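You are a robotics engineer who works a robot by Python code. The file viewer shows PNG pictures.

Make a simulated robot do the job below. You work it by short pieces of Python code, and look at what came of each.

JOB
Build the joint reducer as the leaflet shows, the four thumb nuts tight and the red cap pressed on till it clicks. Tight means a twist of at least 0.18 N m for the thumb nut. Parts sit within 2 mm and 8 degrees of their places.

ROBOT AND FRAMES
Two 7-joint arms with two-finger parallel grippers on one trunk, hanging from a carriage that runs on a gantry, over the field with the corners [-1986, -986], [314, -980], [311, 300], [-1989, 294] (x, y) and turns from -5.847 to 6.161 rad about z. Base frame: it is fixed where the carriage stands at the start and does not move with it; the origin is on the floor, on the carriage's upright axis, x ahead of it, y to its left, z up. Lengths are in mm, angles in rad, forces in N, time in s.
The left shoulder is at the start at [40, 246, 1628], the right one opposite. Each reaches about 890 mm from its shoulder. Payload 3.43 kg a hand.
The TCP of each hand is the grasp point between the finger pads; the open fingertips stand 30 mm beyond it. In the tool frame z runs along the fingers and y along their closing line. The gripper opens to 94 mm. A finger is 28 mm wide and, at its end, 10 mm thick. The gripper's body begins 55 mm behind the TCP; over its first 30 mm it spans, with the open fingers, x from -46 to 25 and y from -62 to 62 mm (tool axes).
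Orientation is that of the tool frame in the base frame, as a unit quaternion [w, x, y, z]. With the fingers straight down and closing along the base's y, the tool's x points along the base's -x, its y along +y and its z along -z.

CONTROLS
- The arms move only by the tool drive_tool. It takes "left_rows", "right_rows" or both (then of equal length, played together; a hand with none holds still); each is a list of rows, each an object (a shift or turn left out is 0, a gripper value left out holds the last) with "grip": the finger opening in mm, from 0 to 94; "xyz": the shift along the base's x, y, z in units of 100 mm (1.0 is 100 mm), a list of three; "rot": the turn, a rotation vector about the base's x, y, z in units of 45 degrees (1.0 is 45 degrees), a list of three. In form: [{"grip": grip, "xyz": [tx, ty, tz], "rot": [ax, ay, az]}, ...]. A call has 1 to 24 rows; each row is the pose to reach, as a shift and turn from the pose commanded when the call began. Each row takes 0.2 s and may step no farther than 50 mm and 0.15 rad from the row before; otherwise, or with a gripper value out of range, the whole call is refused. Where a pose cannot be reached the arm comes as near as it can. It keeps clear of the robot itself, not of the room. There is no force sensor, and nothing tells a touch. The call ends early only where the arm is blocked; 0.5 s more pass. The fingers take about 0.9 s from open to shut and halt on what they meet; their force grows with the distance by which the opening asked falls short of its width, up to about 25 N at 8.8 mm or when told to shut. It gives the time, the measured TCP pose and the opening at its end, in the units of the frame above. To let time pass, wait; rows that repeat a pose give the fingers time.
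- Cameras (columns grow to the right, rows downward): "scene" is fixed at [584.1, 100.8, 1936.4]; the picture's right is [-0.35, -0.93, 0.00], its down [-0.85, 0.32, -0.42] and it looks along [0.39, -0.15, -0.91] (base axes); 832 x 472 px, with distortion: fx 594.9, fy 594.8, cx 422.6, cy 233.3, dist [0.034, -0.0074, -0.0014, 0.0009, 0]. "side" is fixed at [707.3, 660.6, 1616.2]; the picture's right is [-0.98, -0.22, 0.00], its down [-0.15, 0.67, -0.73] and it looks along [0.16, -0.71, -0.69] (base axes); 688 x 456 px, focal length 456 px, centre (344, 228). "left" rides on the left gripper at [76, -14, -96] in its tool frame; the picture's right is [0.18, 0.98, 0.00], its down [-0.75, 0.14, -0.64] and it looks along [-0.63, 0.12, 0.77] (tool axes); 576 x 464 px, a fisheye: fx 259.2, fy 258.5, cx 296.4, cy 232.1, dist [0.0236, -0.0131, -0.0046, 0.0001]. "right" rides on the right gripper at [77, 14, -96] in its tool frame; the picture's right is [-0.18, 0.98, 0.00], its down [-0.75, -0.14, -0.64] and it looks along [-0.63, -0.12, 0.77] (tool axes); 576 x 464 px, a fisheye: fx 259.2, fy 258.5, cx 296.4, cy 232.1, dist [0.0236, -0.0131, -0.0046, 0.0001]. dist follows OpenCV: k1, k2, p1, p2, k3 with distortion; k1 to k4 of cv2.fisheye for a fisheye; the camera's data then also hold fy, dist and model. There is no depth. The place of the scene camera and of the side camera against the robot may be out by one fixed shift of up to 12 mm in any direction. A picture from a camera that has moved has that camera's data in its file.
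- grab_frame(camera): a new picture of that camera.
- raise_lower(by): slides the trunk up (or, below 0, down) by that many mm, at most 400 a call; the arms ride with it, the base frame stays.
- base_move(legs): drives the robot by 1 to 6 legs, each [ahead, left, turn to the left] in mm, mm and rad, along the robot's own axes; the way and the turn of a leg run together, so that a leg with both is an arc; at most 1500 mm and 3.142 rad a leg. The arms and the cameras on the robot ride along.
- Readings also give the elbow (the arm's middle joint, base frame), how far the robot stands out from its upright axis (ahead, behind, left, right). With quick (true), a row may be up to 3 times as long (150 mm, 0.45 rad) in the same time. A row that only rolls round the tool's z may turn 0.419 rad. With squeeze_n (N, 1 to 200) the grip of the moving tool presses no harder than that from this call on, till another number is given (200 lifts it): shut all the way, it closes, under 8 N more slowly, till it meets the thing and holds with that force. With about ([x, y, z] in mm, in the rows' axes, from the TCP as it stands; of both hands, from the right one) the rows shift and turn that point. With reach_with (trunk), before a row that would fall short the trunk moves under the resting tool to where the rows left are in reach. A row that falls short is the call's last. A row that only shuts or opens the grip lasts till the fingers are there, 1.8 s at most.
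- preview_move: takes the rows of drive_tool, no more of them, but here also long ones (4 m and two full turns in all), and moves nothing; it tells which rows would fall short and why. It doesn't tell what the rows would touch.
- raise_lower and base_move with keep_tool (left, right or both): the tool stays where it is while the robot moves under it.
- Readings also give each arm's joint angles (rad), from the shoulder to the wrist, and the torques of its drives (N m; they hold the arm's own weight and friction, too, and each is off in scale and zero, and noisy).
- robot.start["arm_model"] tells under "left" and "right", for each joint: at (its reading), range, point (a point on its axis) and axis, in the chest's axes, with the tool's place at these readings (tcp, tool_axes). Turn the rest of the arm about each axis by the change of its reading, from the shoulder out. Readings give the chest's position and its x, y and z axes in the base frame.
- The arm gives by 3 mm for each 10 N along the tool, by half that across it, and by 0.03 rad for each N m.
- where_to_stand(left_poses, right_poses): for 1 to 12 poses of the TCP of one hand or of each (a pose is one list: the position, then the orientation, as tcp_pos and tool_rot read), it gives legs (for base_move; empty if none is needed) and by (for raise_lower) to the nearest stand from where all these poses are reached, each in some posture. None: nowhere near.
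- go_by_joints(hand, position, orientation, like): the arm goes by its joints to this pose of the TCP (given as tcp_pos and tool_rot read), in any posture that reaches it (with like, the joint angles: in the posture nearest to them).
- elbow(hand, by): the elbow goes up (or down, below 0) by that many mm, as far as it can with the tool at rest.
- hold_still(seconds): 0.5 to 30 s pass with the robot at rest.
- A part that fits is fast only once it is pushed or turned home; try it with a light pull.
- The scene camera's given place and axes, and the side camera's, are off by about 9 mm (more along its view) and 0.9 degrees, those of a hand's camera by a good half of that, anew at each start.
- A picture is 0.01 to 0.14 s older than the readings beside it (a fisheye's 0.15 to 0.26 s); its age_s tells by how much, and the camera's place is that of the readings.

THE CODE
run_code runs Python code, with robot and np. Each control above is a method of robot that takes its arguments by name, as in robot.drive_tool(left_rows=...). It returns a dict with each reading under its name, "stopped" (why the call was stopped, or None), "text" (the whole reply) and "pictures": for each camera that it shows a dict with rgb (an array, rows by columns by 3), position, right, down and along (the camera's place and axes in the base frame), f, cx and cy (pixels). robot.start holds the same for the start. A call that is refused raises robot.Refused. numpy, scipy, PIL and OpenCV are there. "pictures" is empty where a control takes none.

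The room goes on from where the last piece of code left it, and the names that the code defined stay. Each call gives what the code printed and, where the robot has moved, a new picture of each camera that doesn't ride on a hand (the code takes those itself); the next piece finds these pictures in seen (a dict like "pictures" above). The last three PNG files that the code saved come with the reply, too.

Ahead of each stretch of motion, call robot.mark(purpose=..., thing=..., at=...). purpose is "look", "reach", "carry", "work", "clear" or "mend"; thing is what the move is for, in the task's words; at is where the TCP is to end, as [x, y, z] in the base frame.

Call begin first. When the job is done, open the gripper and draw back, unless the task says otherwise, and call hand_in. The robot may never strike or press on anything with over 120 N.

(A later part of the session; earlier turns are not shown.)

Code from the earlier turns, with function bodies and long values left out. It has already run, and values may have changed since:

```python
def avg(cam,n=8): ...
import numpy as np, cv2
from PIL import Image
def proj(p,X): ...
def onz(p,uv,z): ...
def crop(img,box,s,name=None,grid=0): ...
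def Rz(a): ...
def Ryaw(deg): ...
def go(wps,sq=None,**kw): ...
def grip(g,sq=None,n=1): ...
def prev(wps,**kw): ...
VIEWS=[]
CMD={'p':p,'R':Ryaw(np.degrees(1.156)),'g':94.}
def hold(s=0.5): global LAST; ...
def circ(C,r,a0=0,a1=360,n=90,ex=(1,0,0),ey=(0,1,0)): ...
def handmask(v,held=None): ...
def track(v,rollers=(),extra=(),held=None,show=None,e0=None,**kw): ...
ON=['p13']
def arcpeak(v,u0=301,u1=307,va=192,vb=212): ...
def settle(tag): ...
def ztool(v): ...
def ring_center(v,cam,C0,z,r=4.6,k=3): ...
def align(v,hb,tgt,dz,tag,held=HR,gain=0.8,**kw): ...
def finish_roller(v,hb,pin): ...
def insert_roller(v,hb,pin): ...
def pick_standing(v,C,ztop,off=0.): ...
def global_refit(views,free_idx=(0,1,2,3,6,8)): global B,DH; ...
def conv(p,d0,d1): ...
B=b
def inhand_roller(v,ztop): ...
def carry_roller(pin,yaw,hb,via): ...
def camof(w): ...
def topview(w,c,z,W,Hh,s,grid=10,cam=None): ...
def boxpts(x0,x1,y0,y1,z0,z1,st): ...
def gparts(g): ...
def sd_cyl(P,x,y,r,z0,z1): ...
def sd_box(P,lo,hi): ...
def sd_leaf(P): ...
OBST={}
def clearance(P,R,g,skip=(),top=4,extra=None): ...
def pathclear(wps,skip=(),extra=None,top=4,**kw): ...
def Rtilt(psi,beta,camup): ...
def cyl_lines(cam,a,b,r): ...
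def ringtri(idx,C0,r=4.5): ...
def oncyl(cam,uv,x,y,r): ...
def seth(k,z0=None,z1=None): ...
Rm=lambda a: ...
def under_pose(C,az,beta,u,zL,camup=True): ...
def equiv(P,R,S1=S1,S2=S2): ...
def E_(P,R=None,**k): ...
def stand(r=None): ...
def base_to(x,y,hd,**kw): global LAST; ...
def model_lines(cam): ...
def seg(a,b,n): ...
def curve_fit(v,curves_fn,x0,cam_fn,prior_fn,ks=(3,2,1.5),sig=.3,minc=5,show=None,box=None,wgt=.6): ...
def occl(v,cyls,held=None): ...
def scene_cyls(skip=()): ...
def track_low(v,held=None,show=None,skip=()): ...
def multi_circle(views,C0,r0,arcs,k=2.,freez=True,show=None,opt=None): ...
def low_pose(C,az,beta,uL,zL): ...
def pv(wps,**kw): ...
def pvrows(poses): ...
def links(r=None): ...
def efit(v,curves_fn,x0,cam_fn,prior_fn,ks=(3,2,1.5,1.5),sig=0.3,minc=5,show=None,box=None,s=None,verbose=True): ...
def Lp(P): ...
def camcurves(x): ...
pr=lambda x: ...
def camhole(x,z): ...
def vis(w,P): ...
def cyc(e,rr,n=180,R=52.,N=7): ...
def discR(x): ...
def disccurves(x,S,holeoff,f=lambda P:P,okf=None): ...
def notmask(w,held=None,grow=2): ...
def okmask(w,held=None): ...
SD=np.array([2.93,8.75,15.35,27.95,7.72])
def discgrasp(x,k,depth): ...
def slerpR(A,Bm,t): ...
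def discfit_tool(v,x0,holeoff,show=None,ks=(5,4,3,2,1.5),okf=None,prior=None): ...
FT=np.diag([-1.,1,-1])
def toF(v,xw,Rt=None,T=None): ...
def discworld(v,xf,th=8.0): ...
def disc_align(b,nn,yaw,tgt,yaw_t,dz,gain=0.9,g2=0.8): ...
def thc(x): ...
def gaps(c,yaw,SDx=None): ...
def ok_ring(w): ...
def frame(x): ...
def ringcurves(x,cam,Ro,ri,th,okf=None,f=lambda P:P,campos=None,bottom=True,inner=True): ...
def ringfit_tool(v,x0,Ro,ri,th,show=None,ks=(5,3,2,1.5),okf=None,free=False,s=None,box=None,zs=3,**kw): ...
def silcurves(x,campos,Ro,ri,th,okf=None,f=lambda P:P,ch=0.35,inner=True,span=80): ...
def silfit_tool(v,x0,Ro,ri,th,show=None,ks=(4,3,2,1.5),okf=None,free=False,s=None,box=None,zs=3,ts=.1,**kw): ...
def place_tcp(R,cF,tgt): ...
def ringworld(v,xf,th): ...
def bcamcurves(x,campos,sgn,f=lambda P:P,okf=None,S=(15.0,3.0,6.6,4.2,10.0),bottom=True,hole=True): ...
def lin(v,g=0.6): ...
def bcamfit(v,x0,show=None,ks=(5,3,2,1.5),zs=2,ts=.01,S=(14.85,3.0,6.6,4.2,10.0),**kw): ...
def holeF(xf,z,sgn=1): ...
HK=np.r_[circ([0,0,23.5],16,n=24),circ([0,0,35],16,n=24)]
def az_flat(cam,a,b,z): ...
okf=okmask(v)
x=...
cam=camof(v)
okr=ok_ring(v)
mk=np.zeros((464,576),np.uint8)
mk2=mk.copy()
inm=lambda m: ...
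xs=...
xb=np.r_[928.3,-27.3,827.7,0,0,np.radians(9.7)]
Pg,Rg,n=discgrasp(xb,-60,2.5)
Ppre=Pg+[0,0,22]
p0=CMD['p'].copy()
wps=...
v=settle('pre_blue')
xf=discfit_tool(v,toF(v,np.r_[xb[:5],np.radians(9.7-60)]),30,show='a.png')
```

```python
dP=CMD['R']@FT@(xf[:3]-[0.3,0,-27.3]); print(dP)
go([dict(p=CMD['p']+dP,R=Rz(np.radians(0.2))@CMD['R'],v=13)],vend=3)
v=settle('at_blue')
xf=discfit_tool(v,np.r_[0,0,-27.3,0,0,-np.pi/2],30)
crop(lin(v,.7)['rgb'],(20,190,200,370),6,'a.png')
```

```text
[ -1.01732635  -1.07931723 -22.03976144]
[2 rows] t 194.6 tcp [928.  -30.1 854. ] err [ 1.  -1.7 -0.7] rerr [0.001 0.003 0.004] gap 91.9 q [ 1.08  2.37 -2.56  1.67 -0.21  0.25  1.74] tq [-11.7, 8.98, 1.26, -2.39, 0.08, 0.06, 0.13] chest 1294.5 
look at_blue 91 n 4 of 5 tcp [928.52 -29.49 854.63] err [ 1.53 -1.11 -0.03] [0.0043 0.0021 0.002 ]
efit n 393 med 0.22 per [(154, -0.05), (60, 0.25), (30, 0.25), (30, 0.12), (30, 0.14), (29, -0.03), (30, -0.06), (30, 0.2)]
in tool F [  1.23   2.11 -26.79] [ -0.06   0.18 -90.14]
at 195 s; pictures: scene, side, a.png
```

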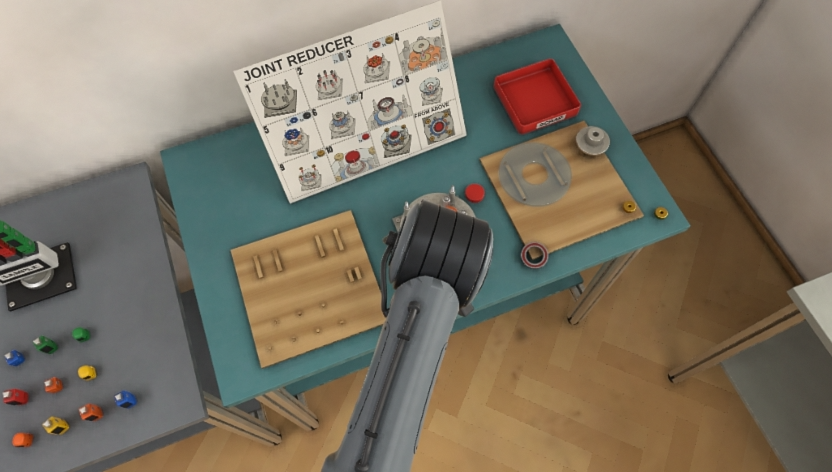

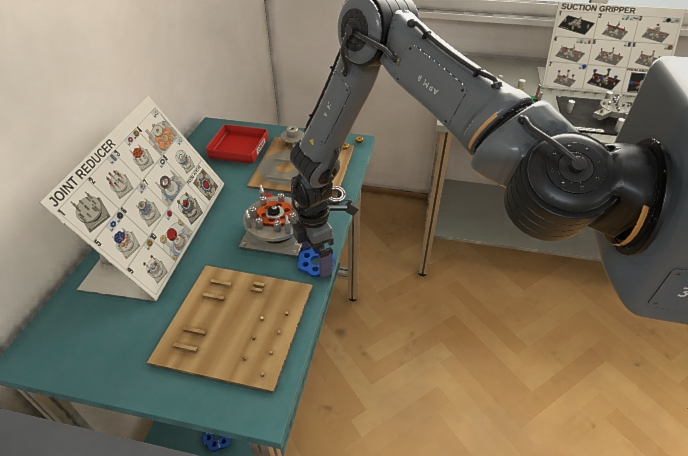

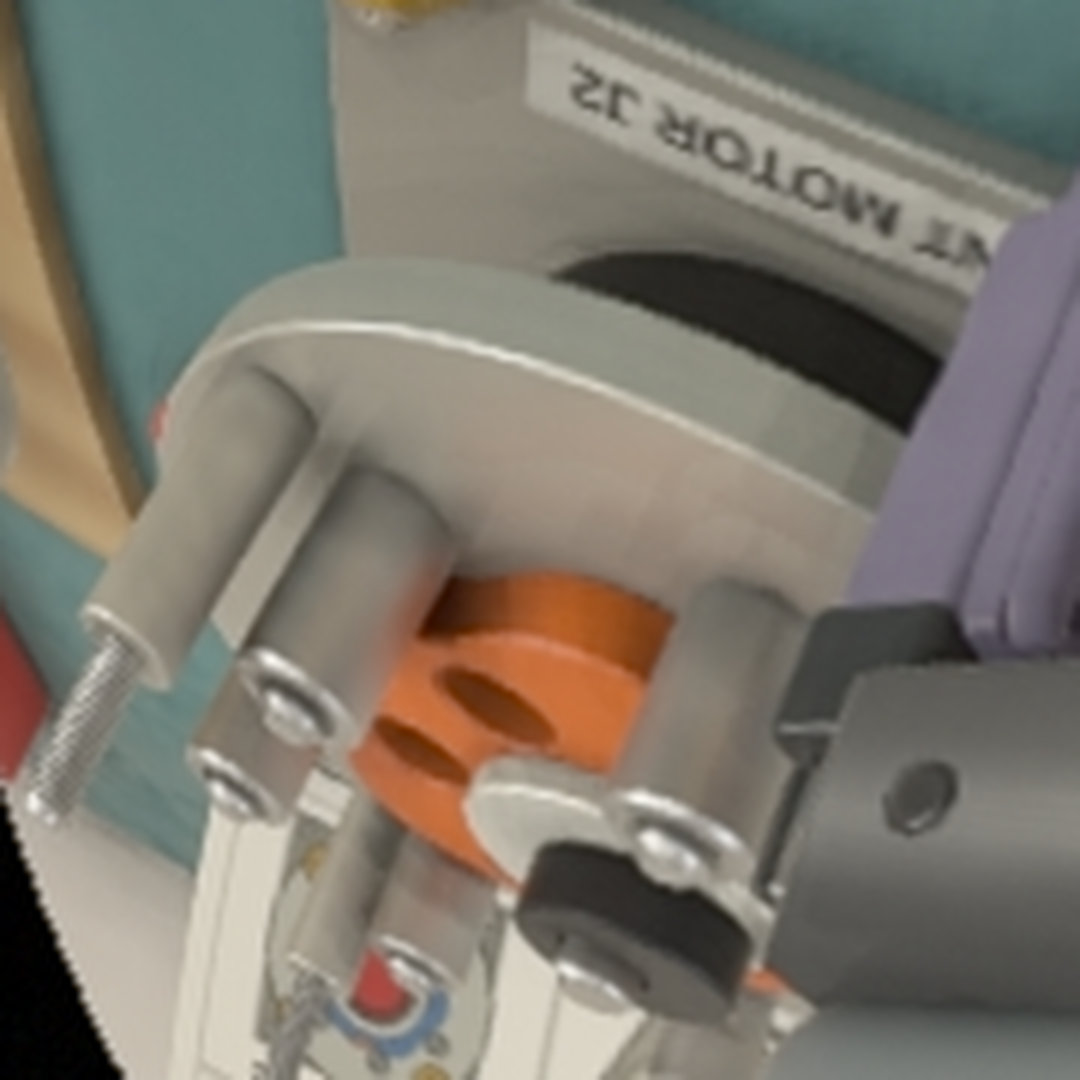

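```python
grip(0)
v=settle('held_blue')
xf=discfit_tool(v,np.r_[0.5,0,-26.9,0,0,-np.pi/2],30,show='a.png')
OBST.pop('blue',None)
Rpl=Rz(np.radians(30)-(xf[5]+np.pi/2))@Ryaw(0); Ppl=place_tcp(Rpl,xf[:3]+discR(xf)@[0,0,-9.3],[B[0],B[1]+3,904.5])-[0.4,-0.8,0.6]
p0=CMD['p'].copy()
wps=[dict(p=p0+[-2,1,30],R=CMD['R'],g=0,r=12,v=20),dict(p=np.array([932,-28,980.]),r=30),dict(p=Ppl+[-4,3,38],R=Rpl,r=20),dict(p=Ppl,R=Rpl,v=20)]
prev(wps)
HD=np.r_[circ([0,0,26],47,n=36),circ([0,0,36.5],47,n=36)]
print(pathclear([dict(w,g=85) for w in wps],extra=HD,start=(p0,CMD['R'],85),top=10))
```

```text
[1 rows] t 196.6 tcp [927.7 -30.1 854. ] err [ 0.7 -1.7 -0.7] rerr [0.004 0.001 0.004] gap 84.4 q [ 1.08  2.37 -2.56  1.67 -0.21  0.25  1.74] tq [-11.43, 8.29, 1.38, -2.81, 0.24, 0.06, 0.1] chest 1294.6 
look held_blue 92 n 4 of 5 tcp [928.49 -29.5  854.64] err [ 1.51 -1.12 -0.02] [0.0043 0.0034 0.0017]
efit n 356 med 0.23 per [(121, -0.07), (60, 0.33), (30, 0.26), (30, 0.11), (30, 0.13), (29, 0.02), (28, 0.04), (28, 0.06)]
in tool F [  1.43   0.04 -26.47] [ -0.12   0.25 -89.81]
10 rows: every row is in reach
[(2.2, 9, 'held', 'p-141'), (2.2, 9, 'held', 'p-39'), (2.2, 9, 'held', 'p-90'), (2.2, 9, 'held', 'p116'), (2.2, 9, 'held', 'p13'), (2.2, 9, 'held', 'p167'), (3.2, 0, 'held', 'table'), (4.8, 0, 'held', 'bplate'), (6.1, 8, 'finger', 's135stud'), (7.3, 0, 'finger', 'bplate')]
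at 197 s; pictures: scene, side, a.png
```

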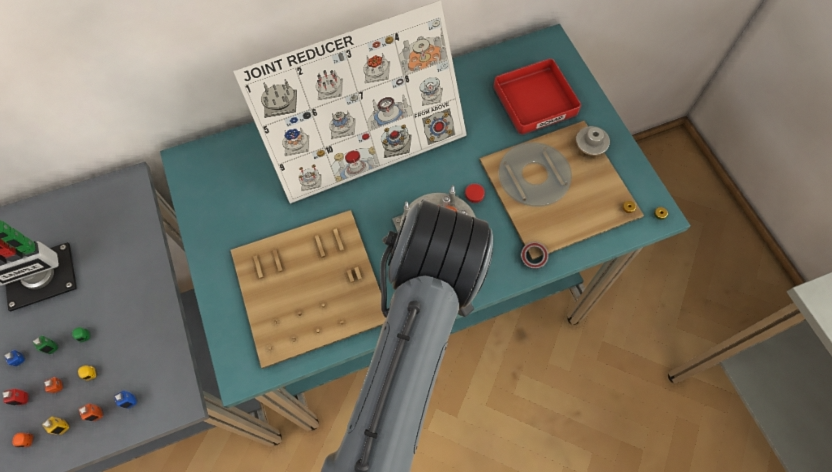

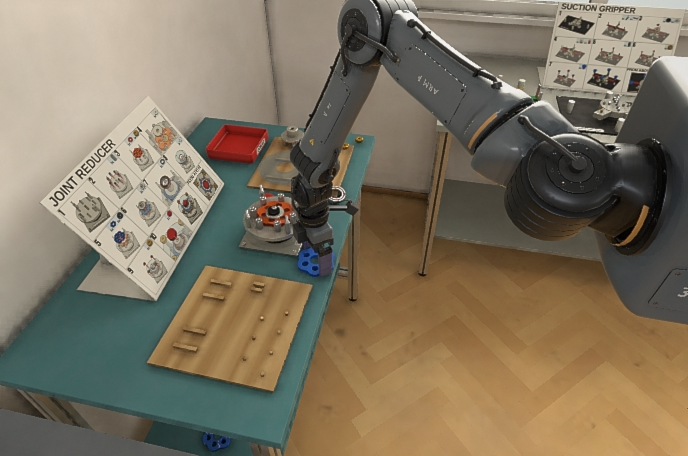

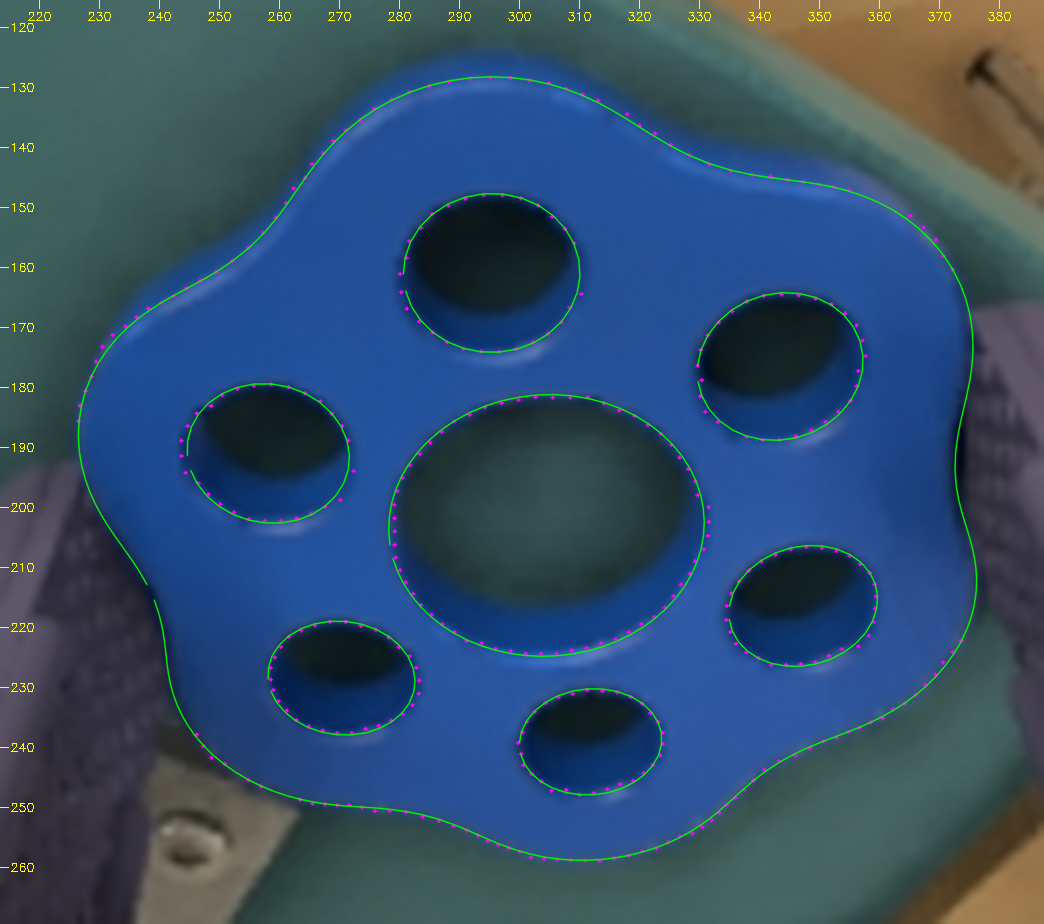

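```python
print(gaps([0,2.93],-60))
robot.mark(purpose='carry',thing='blue disc',at=(Ppl-[0,0,5]).round(1).tolist())
go(wps,vend=4)
v=settle('hov_blue'); xf=discfit_tool(v,xf,30); track(v,rollers=ON,held=HD); b,nn,yaw=discworld(v,xf,9.25)
print(gaps(b[:2]-B[:2],yaw))
crop(v['rgb'],(170,60,440,290),4.2,'a.png')
```

```text
{'p-141': 0.76, 'p-90': 0.75, 'p-39': 0.74, 'p13': 0.73, 'p64': 0.74, 'p116': 0.76, 'p167': 0.77}
[10 rows] t 199.6 tcp [1052.5 -104.2  939.9] err [1.4 0.6 0.2] rerr [-0.001  0.002  0.002] gap 84.4 q [ 1.07  2.3  -2.52  1.17 -0.3   0.72  1.84] tq [-12.98, 10.31, 1.33, -6.37, 0.18, -0.01, 0.1] chest 1293.2 
look hov_blue 93 n 4 of 5 tcp [1052.14 -103.4   940.9 ] err [1.01 1.36 1.24] [0.0003 0.0042 0.0004]
efit n 307 med 0.25 per [(103, -0.05), (41, 0.32), (28, 0.21), (29, 0.1), (27, 0.1), (26, 0.07), (27, -0.07), (26, 0.11)]
in tool F [  1.64  -0.13 -26.94] [  0.11   0.19 -89.59]
track hov_blue e [ 0.06 -0.81 -0.4 ] [ 0.0002  0.0001 -0.0013] n 144 med 0.14 tool [1052.2  -104.21  940.51]
disc bottom [  0.77   4.37 904.31] tilt n [ 0.46 -0.03] yaw -59.83 tip z 910.51 tool-cmd [1.07 0.56 0.84]
{'p-141': 2.35, 'p-90': 2.21, 'p-39': 1.48, 'p13': 0.3, 'p64': -0.84, 'p116': 0.08, 'p167': 1.75}
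at 200 s; pictures: scene, side, a.png
```

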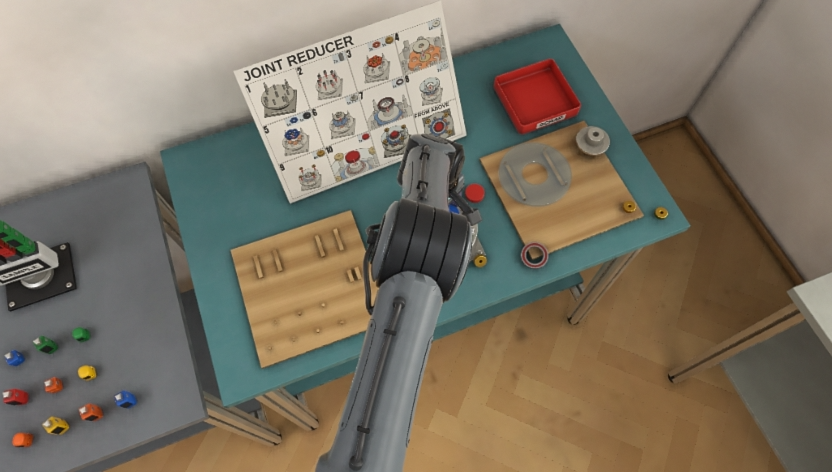

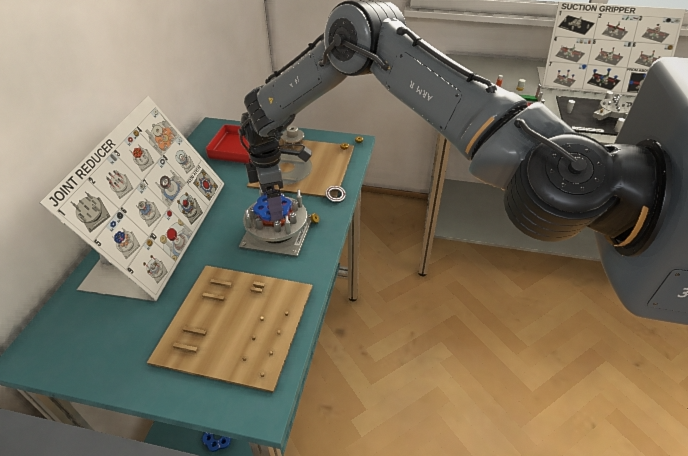

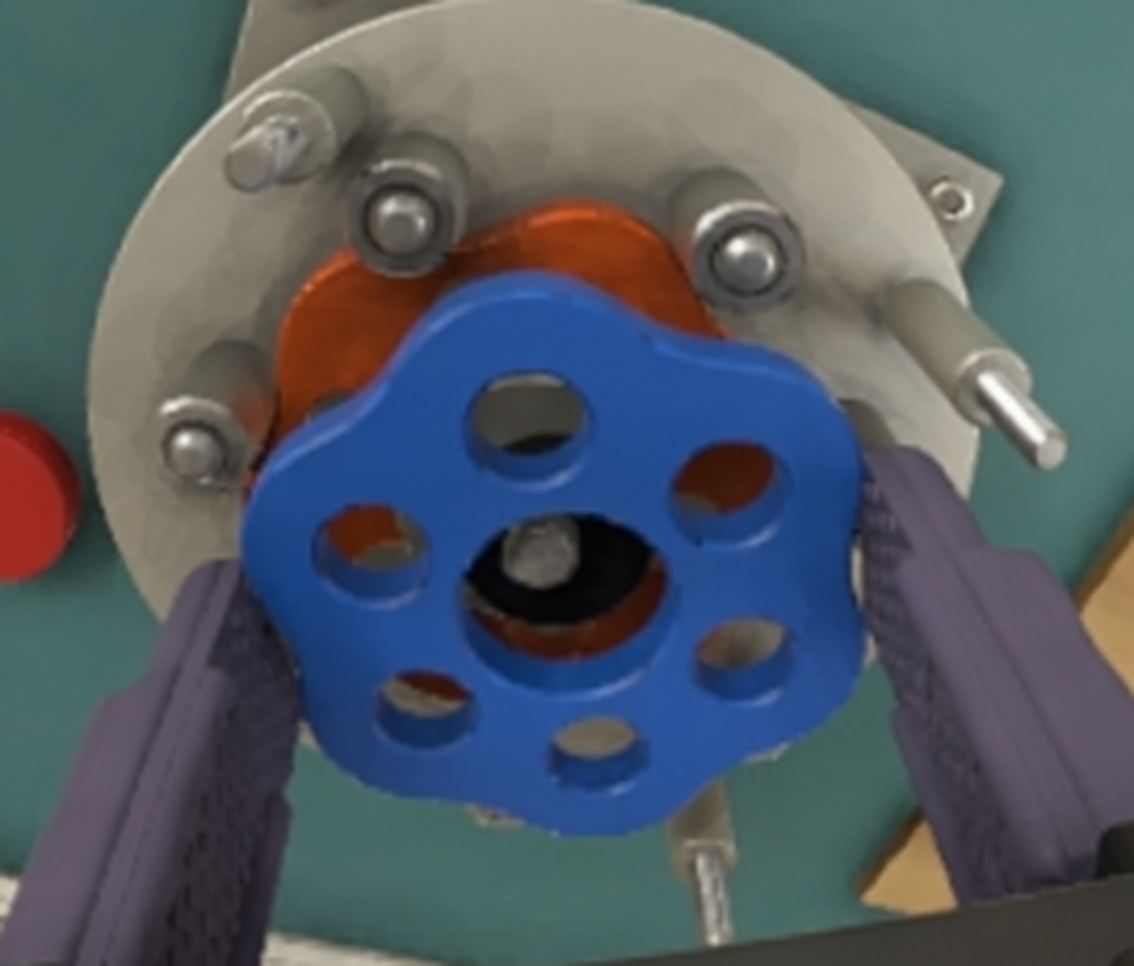

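```python
tg=[B[0]+0.05,B[1]+2.95]
go([disc_align(b,nn,yaw,tg,-60,-4.6,gain=0.8,g2=0.0)],vend=3)
v=settle('al_blue'); xf=discfit_tool(v,xf,30,show='a.png'); track(v,rollers=ON,held=HD); b,nn,yaw=discworld(v,xf,9.25)
print(gaps(b[:2]-B[:2],yaw))
```

```text
dp [-0.58 -1.14 -4.6 ] rot [-0. -0. -0.]
[1 rows] t 200.5 tcp [1050.6 -106.7  936.1] err [ 0.1 -0.8  1. ] rerr [-0.001  0.004  0.002] gap 84.4 q [ 1.09  2.3  -2.54  1.16 -0.3   0.72  1.83] tq [-13.31, 9.59, 1.19, -6.33, 0.28, -0.07, 0.08] chest 1293.1 
look al_blue 94 n 4 of 5 tcp [1050.64 -106.46  936.31] err [ 0.09 -0.56  1.25] [-0.0011  0.0022  0.0001]
efit n 299 med 0.26 per [(100, -0.05), (34, 0.23), (28, 0.29), (30, 0.2), (27, 0.21), (26, 0.04), (27, -0.03), (27, 0.13)]
in tool F [  1.64  -0.13 -26.95] [  0.09   0.21 -89.63]
track al_blue e [0.64 0.38 0.1 ] [ 0.0009  0.0006 -0.002 ] n 145 med 0.16 tool [1051.28 -106.08  936.41]
disc bottom [ -0.09   2.46 900.21] tilt n [0.39 0.03] yaw -59.92 tip z 906.41 tool-cmd [ 0.73 -0.18  1.35]
{'p-141': 0.32, 'p-90': 0.28, 'p-39': 0.44, 'p13': 0.77, 'p64': 1.17, 'p116': 1.04, 'p167': 0.58}
at 201 s; pictures: scene, side, a.png
```

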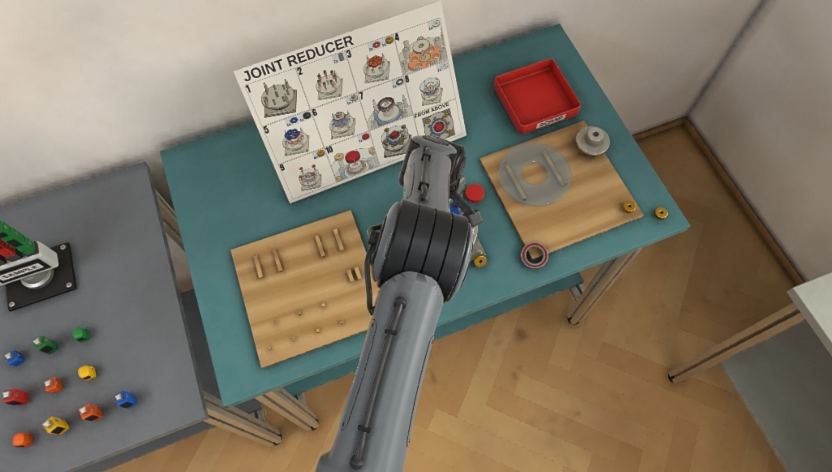

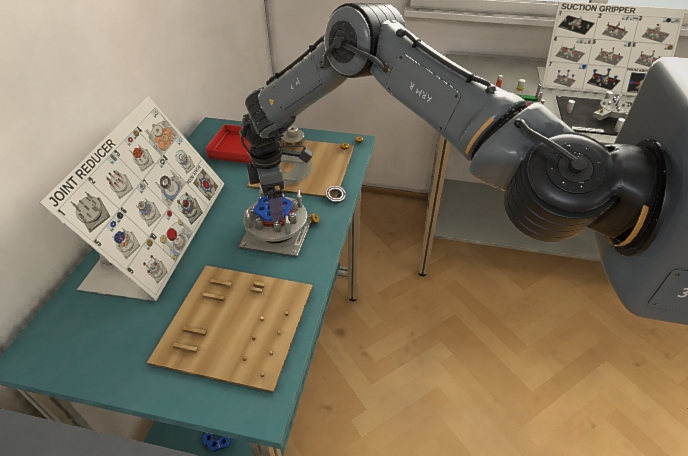

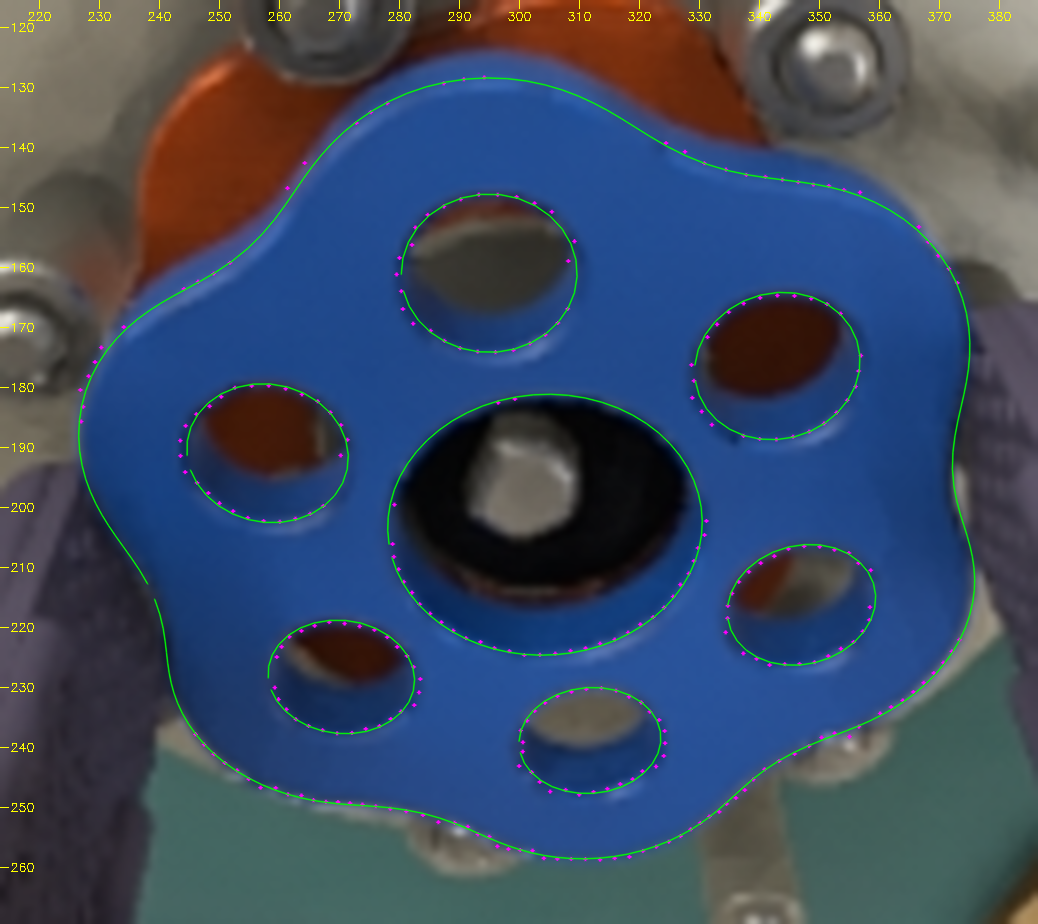

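```python
go([dict(p=CMD['p']+[0.15,0.45,-2.0],v=2)],vend=2)
v=settle('in_blue'); xf=discfit_tool(v,xf,30); track(v,rollers=ON,held=HD); b,nn,yaw=discworld(v,xf,9.25)
g_=gaps(b[:2]-B[:2],yaw); print(g_)
if min(g_.values())>0.25:
    robot.mark(purpose='clear',thing='blue disc',at=CMD['p'].round(1).tolist())
    grip(90.5)
    v=settle('rel_blue'); track(v,rollers=ON,held=HD)
    xf2=discfit_tool(v,xf+[0,0,-10,0,0,0],30,ks=(6,4,3,2,1.5),okf=ok_ring(v)); discworld(v,xf2,9.25)
crop(v['rgb'],(170,60,440,290),4.2,'a.png')
```

```text
[2 rows] t 201.7 tcp [1051.5 -107.   934.5] err [ 0.8 -1.5  1.4] rerr [0.001 0.002 0.002] gap 84.4 q [ 1.13  2.31 -2.52  1.14 -0.37  0.71  1.78] tq [-13.04, 8.83, 2.27, -6.15, 0.63, -0.14, 0.1] chest 1294.4 
look in_blue 95 n 4 of 5 tcp [1051.38 -106.57  933.62] err [ 0.69 -1.11  0.56] [0.0007 0.0027 0.0004]
efit n 303 med 0.24 per [(103, -0.03), (33, 0.28), (27, 0.32), (30, 0.17), (29, 0.17), (27, 0.07), (28, -0.14), (26, 0.11)]
in tool F [  1.59  -0.19 -26.86] [  0.19   0.18 -89.6 ]
track in_blue e [0.4  0.19 1.13] [-0.0004  0.0004 -0.0023] n 146 med 0.12 tool [1051.79 -106.38  934.75]
disc bottom [  0.39   2.12 898.64] tilt n [ 0.43 -0.09] yaw -59.9 tip z 904.75 tool-cmd [ 1.09 -0.93  1.69]
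{'p-141': 0.35, 'p-90': -0.06, 'p-39': -0.13, 'p13': 0.24, 'p64': 1.11, 'p116': 1.61, 'p167': 0.99}
at 202 s; pictures: scene, side, a.png
```

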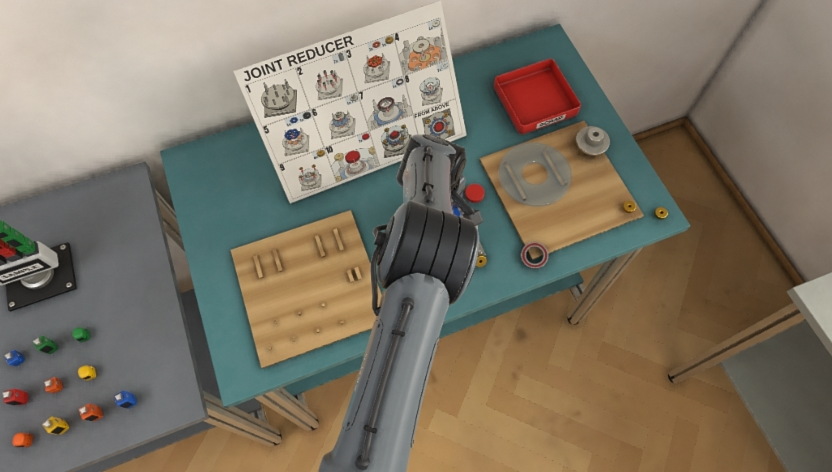

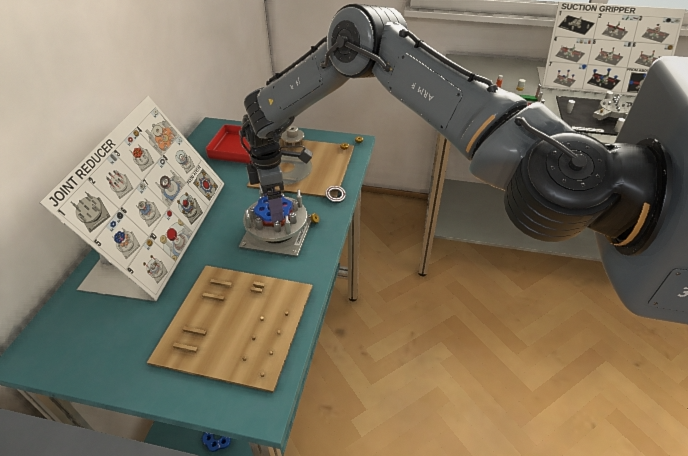

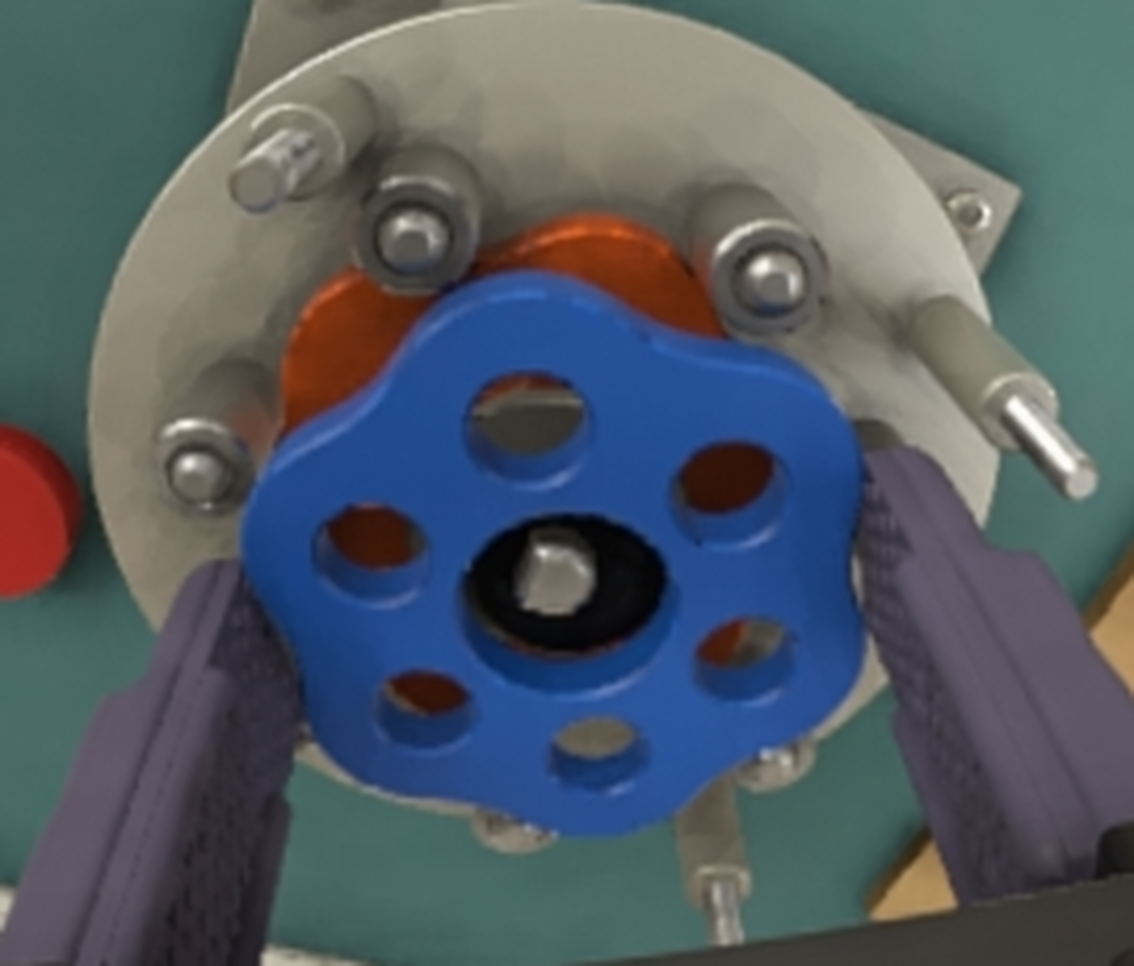

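```python
go([dict(p=CMD['p']+[-0.3,0.85,0.5],v=2)],vend=2)
v=settle('in_blue2'); xf=discfit_tool(v,xf,30); track(v,rollers=ON,held=HD); b,nn,yaw=discworld(v,xf,9.25)
g_=gaps(b[:2]-B[:2],yaw); print(g_)
if min(g_.values())>0.2:
    robot.mark(purpose='clear',thing='blue disc',at=CMD['p'].round(1).tolist())
    grip(90.5)
    v=settle('rel_blue'); track(v,rollers=ON,held=HD)
    xf2=discfit_tool(v,xf+[0,0,-10,0,0,0],30,ks=(6,4,3,2,1.5),okf=ok_ring(v)); discworld(v,xf2,9.25)
crop(v['rgb'],(170,60,440,290),4.2,'a.png')
```

```text
[1 rows] t 202.6 tcp [1050.6 -105.8  934.1] err [ 0.2 -1.2  0.5] rerr [-0.001  0.002  0.002] gap 84.4 q [ 1.12  2.31 -2.51  1.15 -0.37  0.7   1.78] tq [-12.68, 9.69, 1.33, -6.8, 0.1, 0.11, 0.09] chest 1294.2 
look in_blue2 96 n 4 of 5 tcp [1051.39 -103.92  935.64] err [1.   0.69 2.08] [0.     0.0035 0.0006]
efit n 303 med 0.24 per [(105, -0.02), (35, 0.29), (28, 0.32), (30, 0.15), (29, 0.16), (24, 0.07), (26, -0.02), (26, 0.12)]
in tool F [  1.73  -0.13 -27.09] [ -0.    -0.02 -89.74]
track in_blue2 e [-0.22 -1.09 -0.02] [-0.0003  0.0009 -0.002 ] n 149 med 0.16 tool [1051.17 -105.    935.63]
disc bottom [ -0.14   3.59 899.28] tilt n [0.24 0.01] yaw -60.0 tip z 905.63 tool-cmd [ 0.78 -0.4   2.06]
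{'p-141': 1.21, 'p-90': 1.41, 'p-39': 1.35, 'p13': 0.99, 'p64': 0.32, 'p116': 0.17, 'p167': 0.76}
at 203 s; pictures: scene, side, a.png
```

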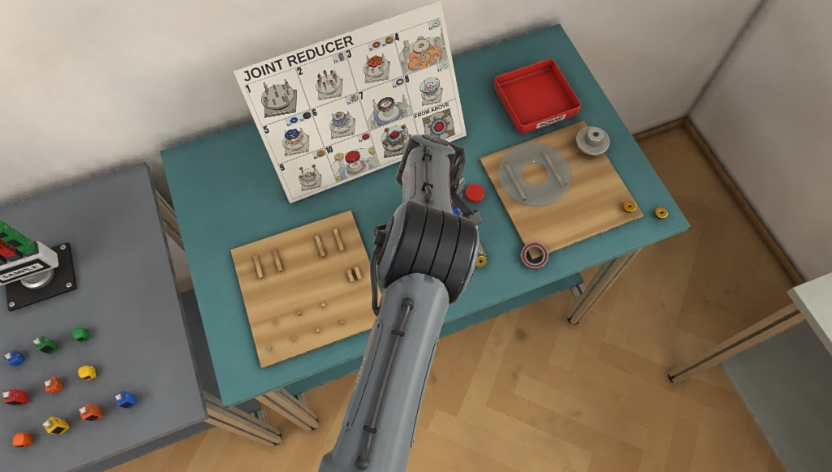

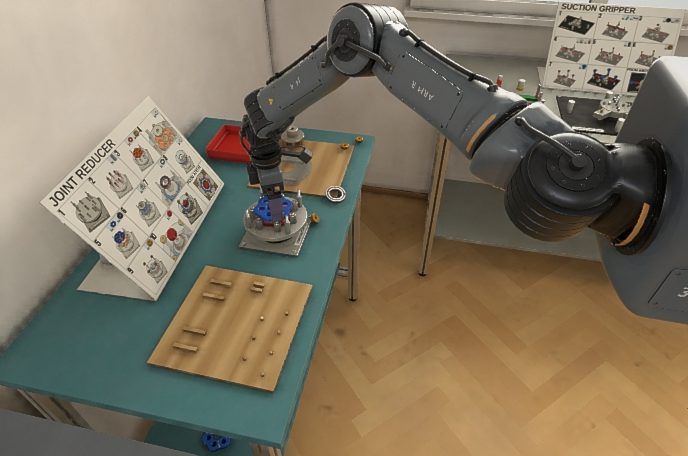

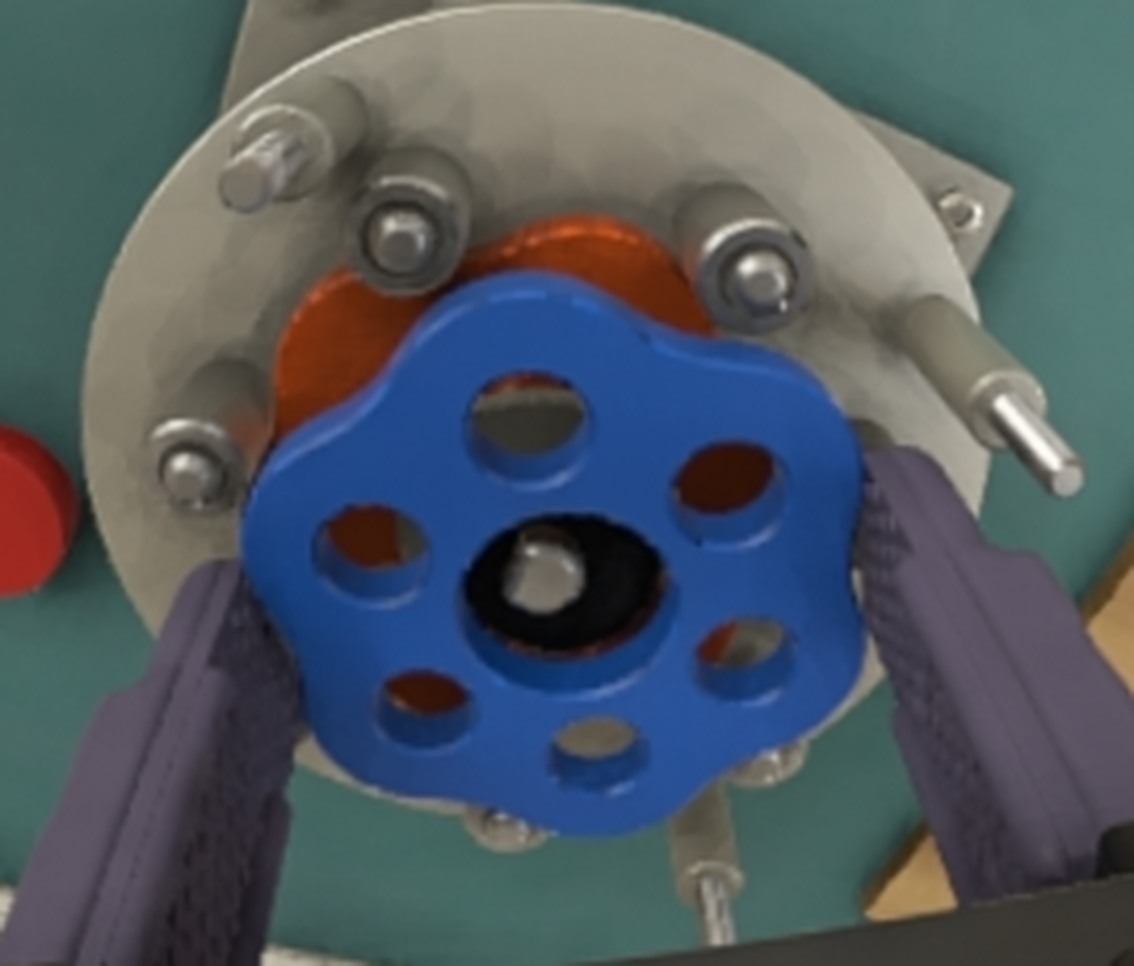

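```python
go([dict(p=CMD['p']+[0,-0.2,-0.9],v=2)],vend=2)
v=settle('in_blue3'); xf=discfit_tool(v,xf,30); track(v,rollers=ON,held=HD); b,nn,yaw=discworld(v,xf,9.25)
g_=gaps(b[:2]-B[:2],yaw); print(g_)
if min(g_.values())>-0.1:
    robot.mark(purpose='clear',thing='blue disc',at=CMD['p'].round(1).tolist())
    grip(90.5)
    v=settle('rel_blue'); track(v,rollers=ON,held=HD)
    xf2=discfit_tool(v,xf+[0,0,-10,0,0,0],30,ks=(6,4,3,2,1.5),okf=ok_ring(v)); discworld(v,xf2,9.25)
crop(v['rgb'],(170,60,440,290),4.2,'a.png')
```

```text
[1 rows] t 203.5 tcp [1051.5 -106.3  933.4] err [ 1.1 -1.5  0.7] rerr [-0.001  0.002  0.002] gap 84.4 q [ 1.12  2.31 -2.51  1.15 -0.37  0.7   1.78] tq [-12.21, 9.41, 1.51, -6.32, 0.39, 0.16, 0.05] chest 1294.2 
look in_blue3 97 n 4 of 5 tcp [1052.12 -105.57  934.82] err [ 1.72 -0.77  2.16] [-0.0001  0.0024  0.0001]
efit n 298 med 0.21 per [(101, -0.03), (32, 0.28), (28, 0.31), (30, 0.09), (29, 0.23), (24, 0.11), (28, 0.01), (26, 0.15)]
in tool F [  1.73  -0.12 -27.06] [ -0.04   0.02 -89.72]
track in_blue3 e [-1.03  0.44 -0.12] [ 0.0003  0.0008 -0.0023] n 148 med 0.13 tool [1051.09 -105.14  934.7 ]
disc bottom [ -0.19   3.48 898.38] tilt n [0.18 0.03] yaw -60.04 tip z 904.7 tool-cmd [ 0.69 -0.33  2.04]
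{'p-141': 1.09, 'p-90': 1.3, 'p-39': 1.28, 'p13': 1.0, 'p64': 0.43, 'p116': 0.23, 'p167': 0.7}
[1 rows] t 204.7 tcp [1052.  -106.1  933.4] err [ 1.6 -1.3  0.7] rerr [0.001 0.002 0.002] gap 90.3 q [ 1.12  2.31 -2.51  1.14 -0.37  0.7   1.78] tq [-13.25, 9.61, 1.59, -5.76, 0.11, -0.03, 0.09] chest 1294.2 
look rel_blue 98 n 4 of 5 tcp [1052.52 -105.66  934.83] err [ 2.13 -0.85  2.16] [0.     0.0024 0.    ]
track rel_blue e [-1.02  0.52 -0.11] [ 0.0006  0.0013 -0.0023] n 143 med 0.13 tool [1051.5  -105.14  934.72]
efit n 327 med 0.23 per [(97, -0.03), (59, 0.2), (29, 0.29), (30, 0.28), (30, 0.25), (28, 0.14), (27, 0.04), (27, 0.05)]
in tool F [  0.44  -0.41 -36.26] [  0.21   0.06 -89.47]
disc bottom [ -0.83   2.63 889.21] tilt n [ 0.37 -0.19] yaw -59.79 tip z 904.72 tool-cmd [ 1.11 -0.33  2.05]
at 205 s; pictures: scene, side, a.png
```

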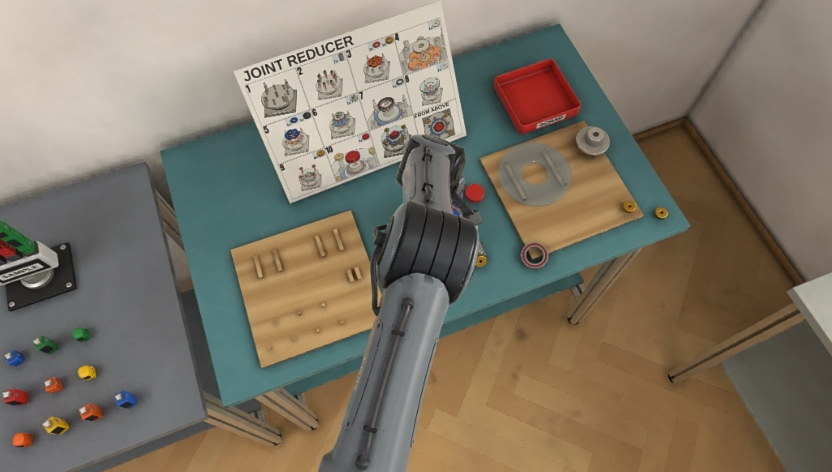

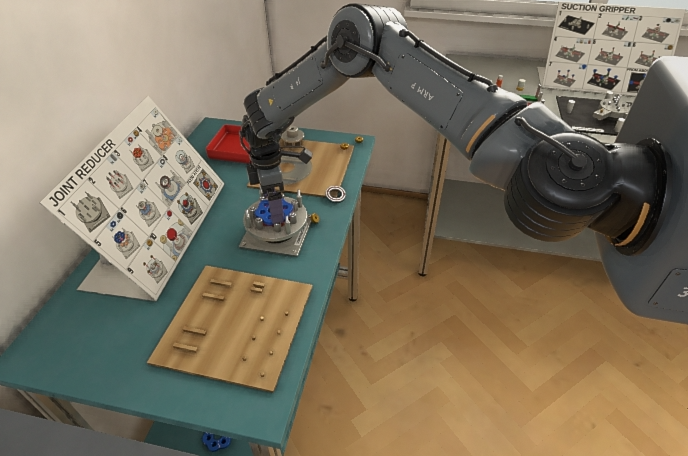

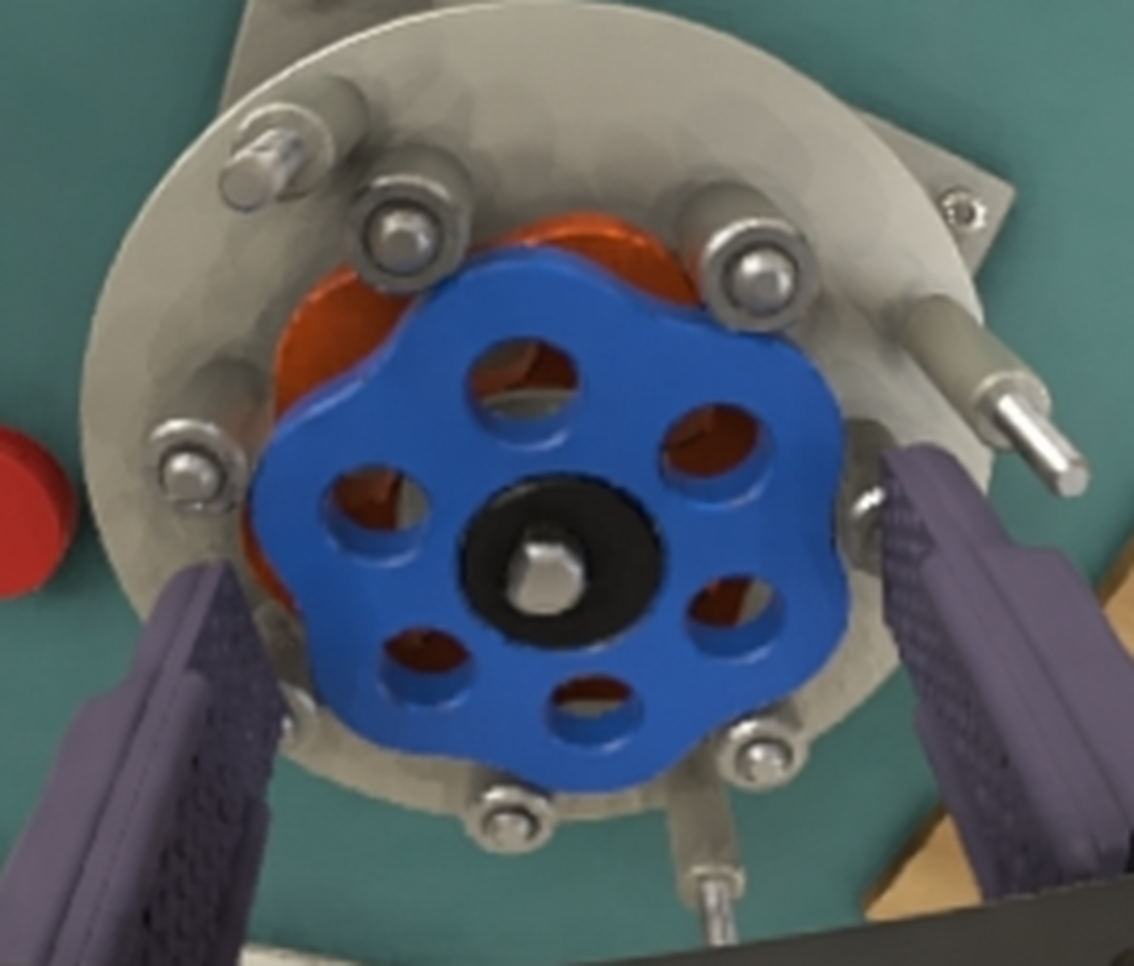

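```python
OBST['discB']=('cyl',B[0],B[1]+3,46,888,899)
def listviews(P,dmax=450):
    out=[]
    for i,w in enumerate(VIEWS):
        uv,d,a=vis(w,P)
        if 10<uv[0]<566 and 8<uv[1]<455 and np.hypot(uv[0]-296,uv[1]-232)<280 and d<dmax and not handmask(w)[int(uv[1]),int(uv[0])]:
            c=camof(w)['position']; out.append((i,w['tag'],int(d),int(a),int(np.degrees(np.arctan2(c[1]-P[1],c[0]-P[0])))))
    return out
print(listviews((1128,-500,860),520))
sc=avg('scene'); sd=avg('side')
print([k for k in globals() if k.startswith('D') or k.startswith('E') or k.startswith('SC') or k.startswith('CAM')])
def zoomat(w,P,r,s,cam=None):
    u=proj(cam or camof(w),np.array(P,float)); x0,y0=int(u[0]-r),int(u[1]-r)
    im=np.pad(w['rgb'],((r,r),(r,r),(0,0)))[y0+r:y0+3*r,x0+r:x0+3*r]
    return cv2.resize(np.ascontiguousarray(im),None,fx=s,fy=s,interpolation=cv2.INTER_LANCZOS4)
Image.fromarray(np.hstack([zoomat(VIEWS[i],(1128,-500,855),32,8) for i in (58,60)]+[zoomat(sc,(1128,-500,855),32,8,cam=sc)])).save('a.png')
print(onz(sc,(790,288),820),onz(sc,(832,275),820),onz(sc,(832,360),820))
```

```text
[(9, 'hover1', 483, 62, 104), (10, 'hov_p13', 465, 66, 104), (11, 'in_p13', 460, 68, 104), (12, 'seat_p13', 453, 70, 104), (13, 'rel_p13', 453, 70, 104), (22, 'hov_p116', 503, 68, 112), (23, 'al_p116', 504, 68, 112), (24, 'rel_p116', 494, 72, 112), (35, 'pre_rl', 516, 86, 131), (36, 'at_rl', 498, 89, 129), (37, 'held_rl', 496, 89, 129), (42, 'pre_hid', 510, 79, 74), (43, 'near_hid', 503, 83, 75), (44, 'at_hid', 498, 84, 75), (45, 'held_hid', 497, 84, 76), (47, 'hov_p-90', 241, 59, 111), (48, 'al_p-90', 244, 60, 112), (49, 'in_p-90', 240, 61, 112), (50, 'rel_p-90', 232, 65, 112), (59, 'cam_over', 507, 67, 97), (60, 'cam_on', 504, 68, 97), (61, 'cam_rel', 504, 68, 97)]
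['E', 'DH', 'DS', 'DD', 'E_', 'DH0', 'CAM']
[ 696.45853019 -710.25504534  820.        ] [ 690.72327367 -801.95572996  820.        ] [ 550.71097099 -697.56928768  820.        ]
at 205 s; pictures: a.png
```

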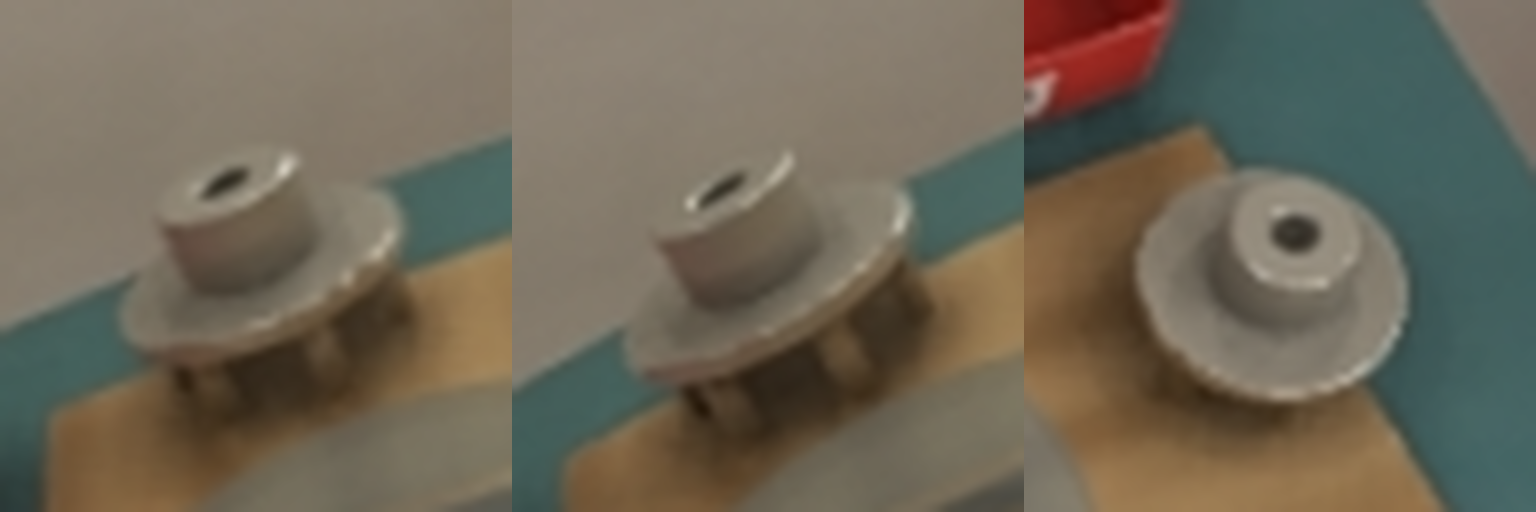

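```python
Image.fromarray(np.hstack([zoomat(VIEWS[i],(1128,-500,855),55,7) for i in (47,50)])).save('a.png')
Image.fromarray(np.hstack([zoomat(VIEWS[i],(1128,-500,855),30,8) for i in (36,44,12)])).save('b.png')
crop(VIEWS[50]['rgb'],(0,0,576,464),2,'c.png')
```

```text
at 205 s; pictures: a.png, b.png, c.png
```

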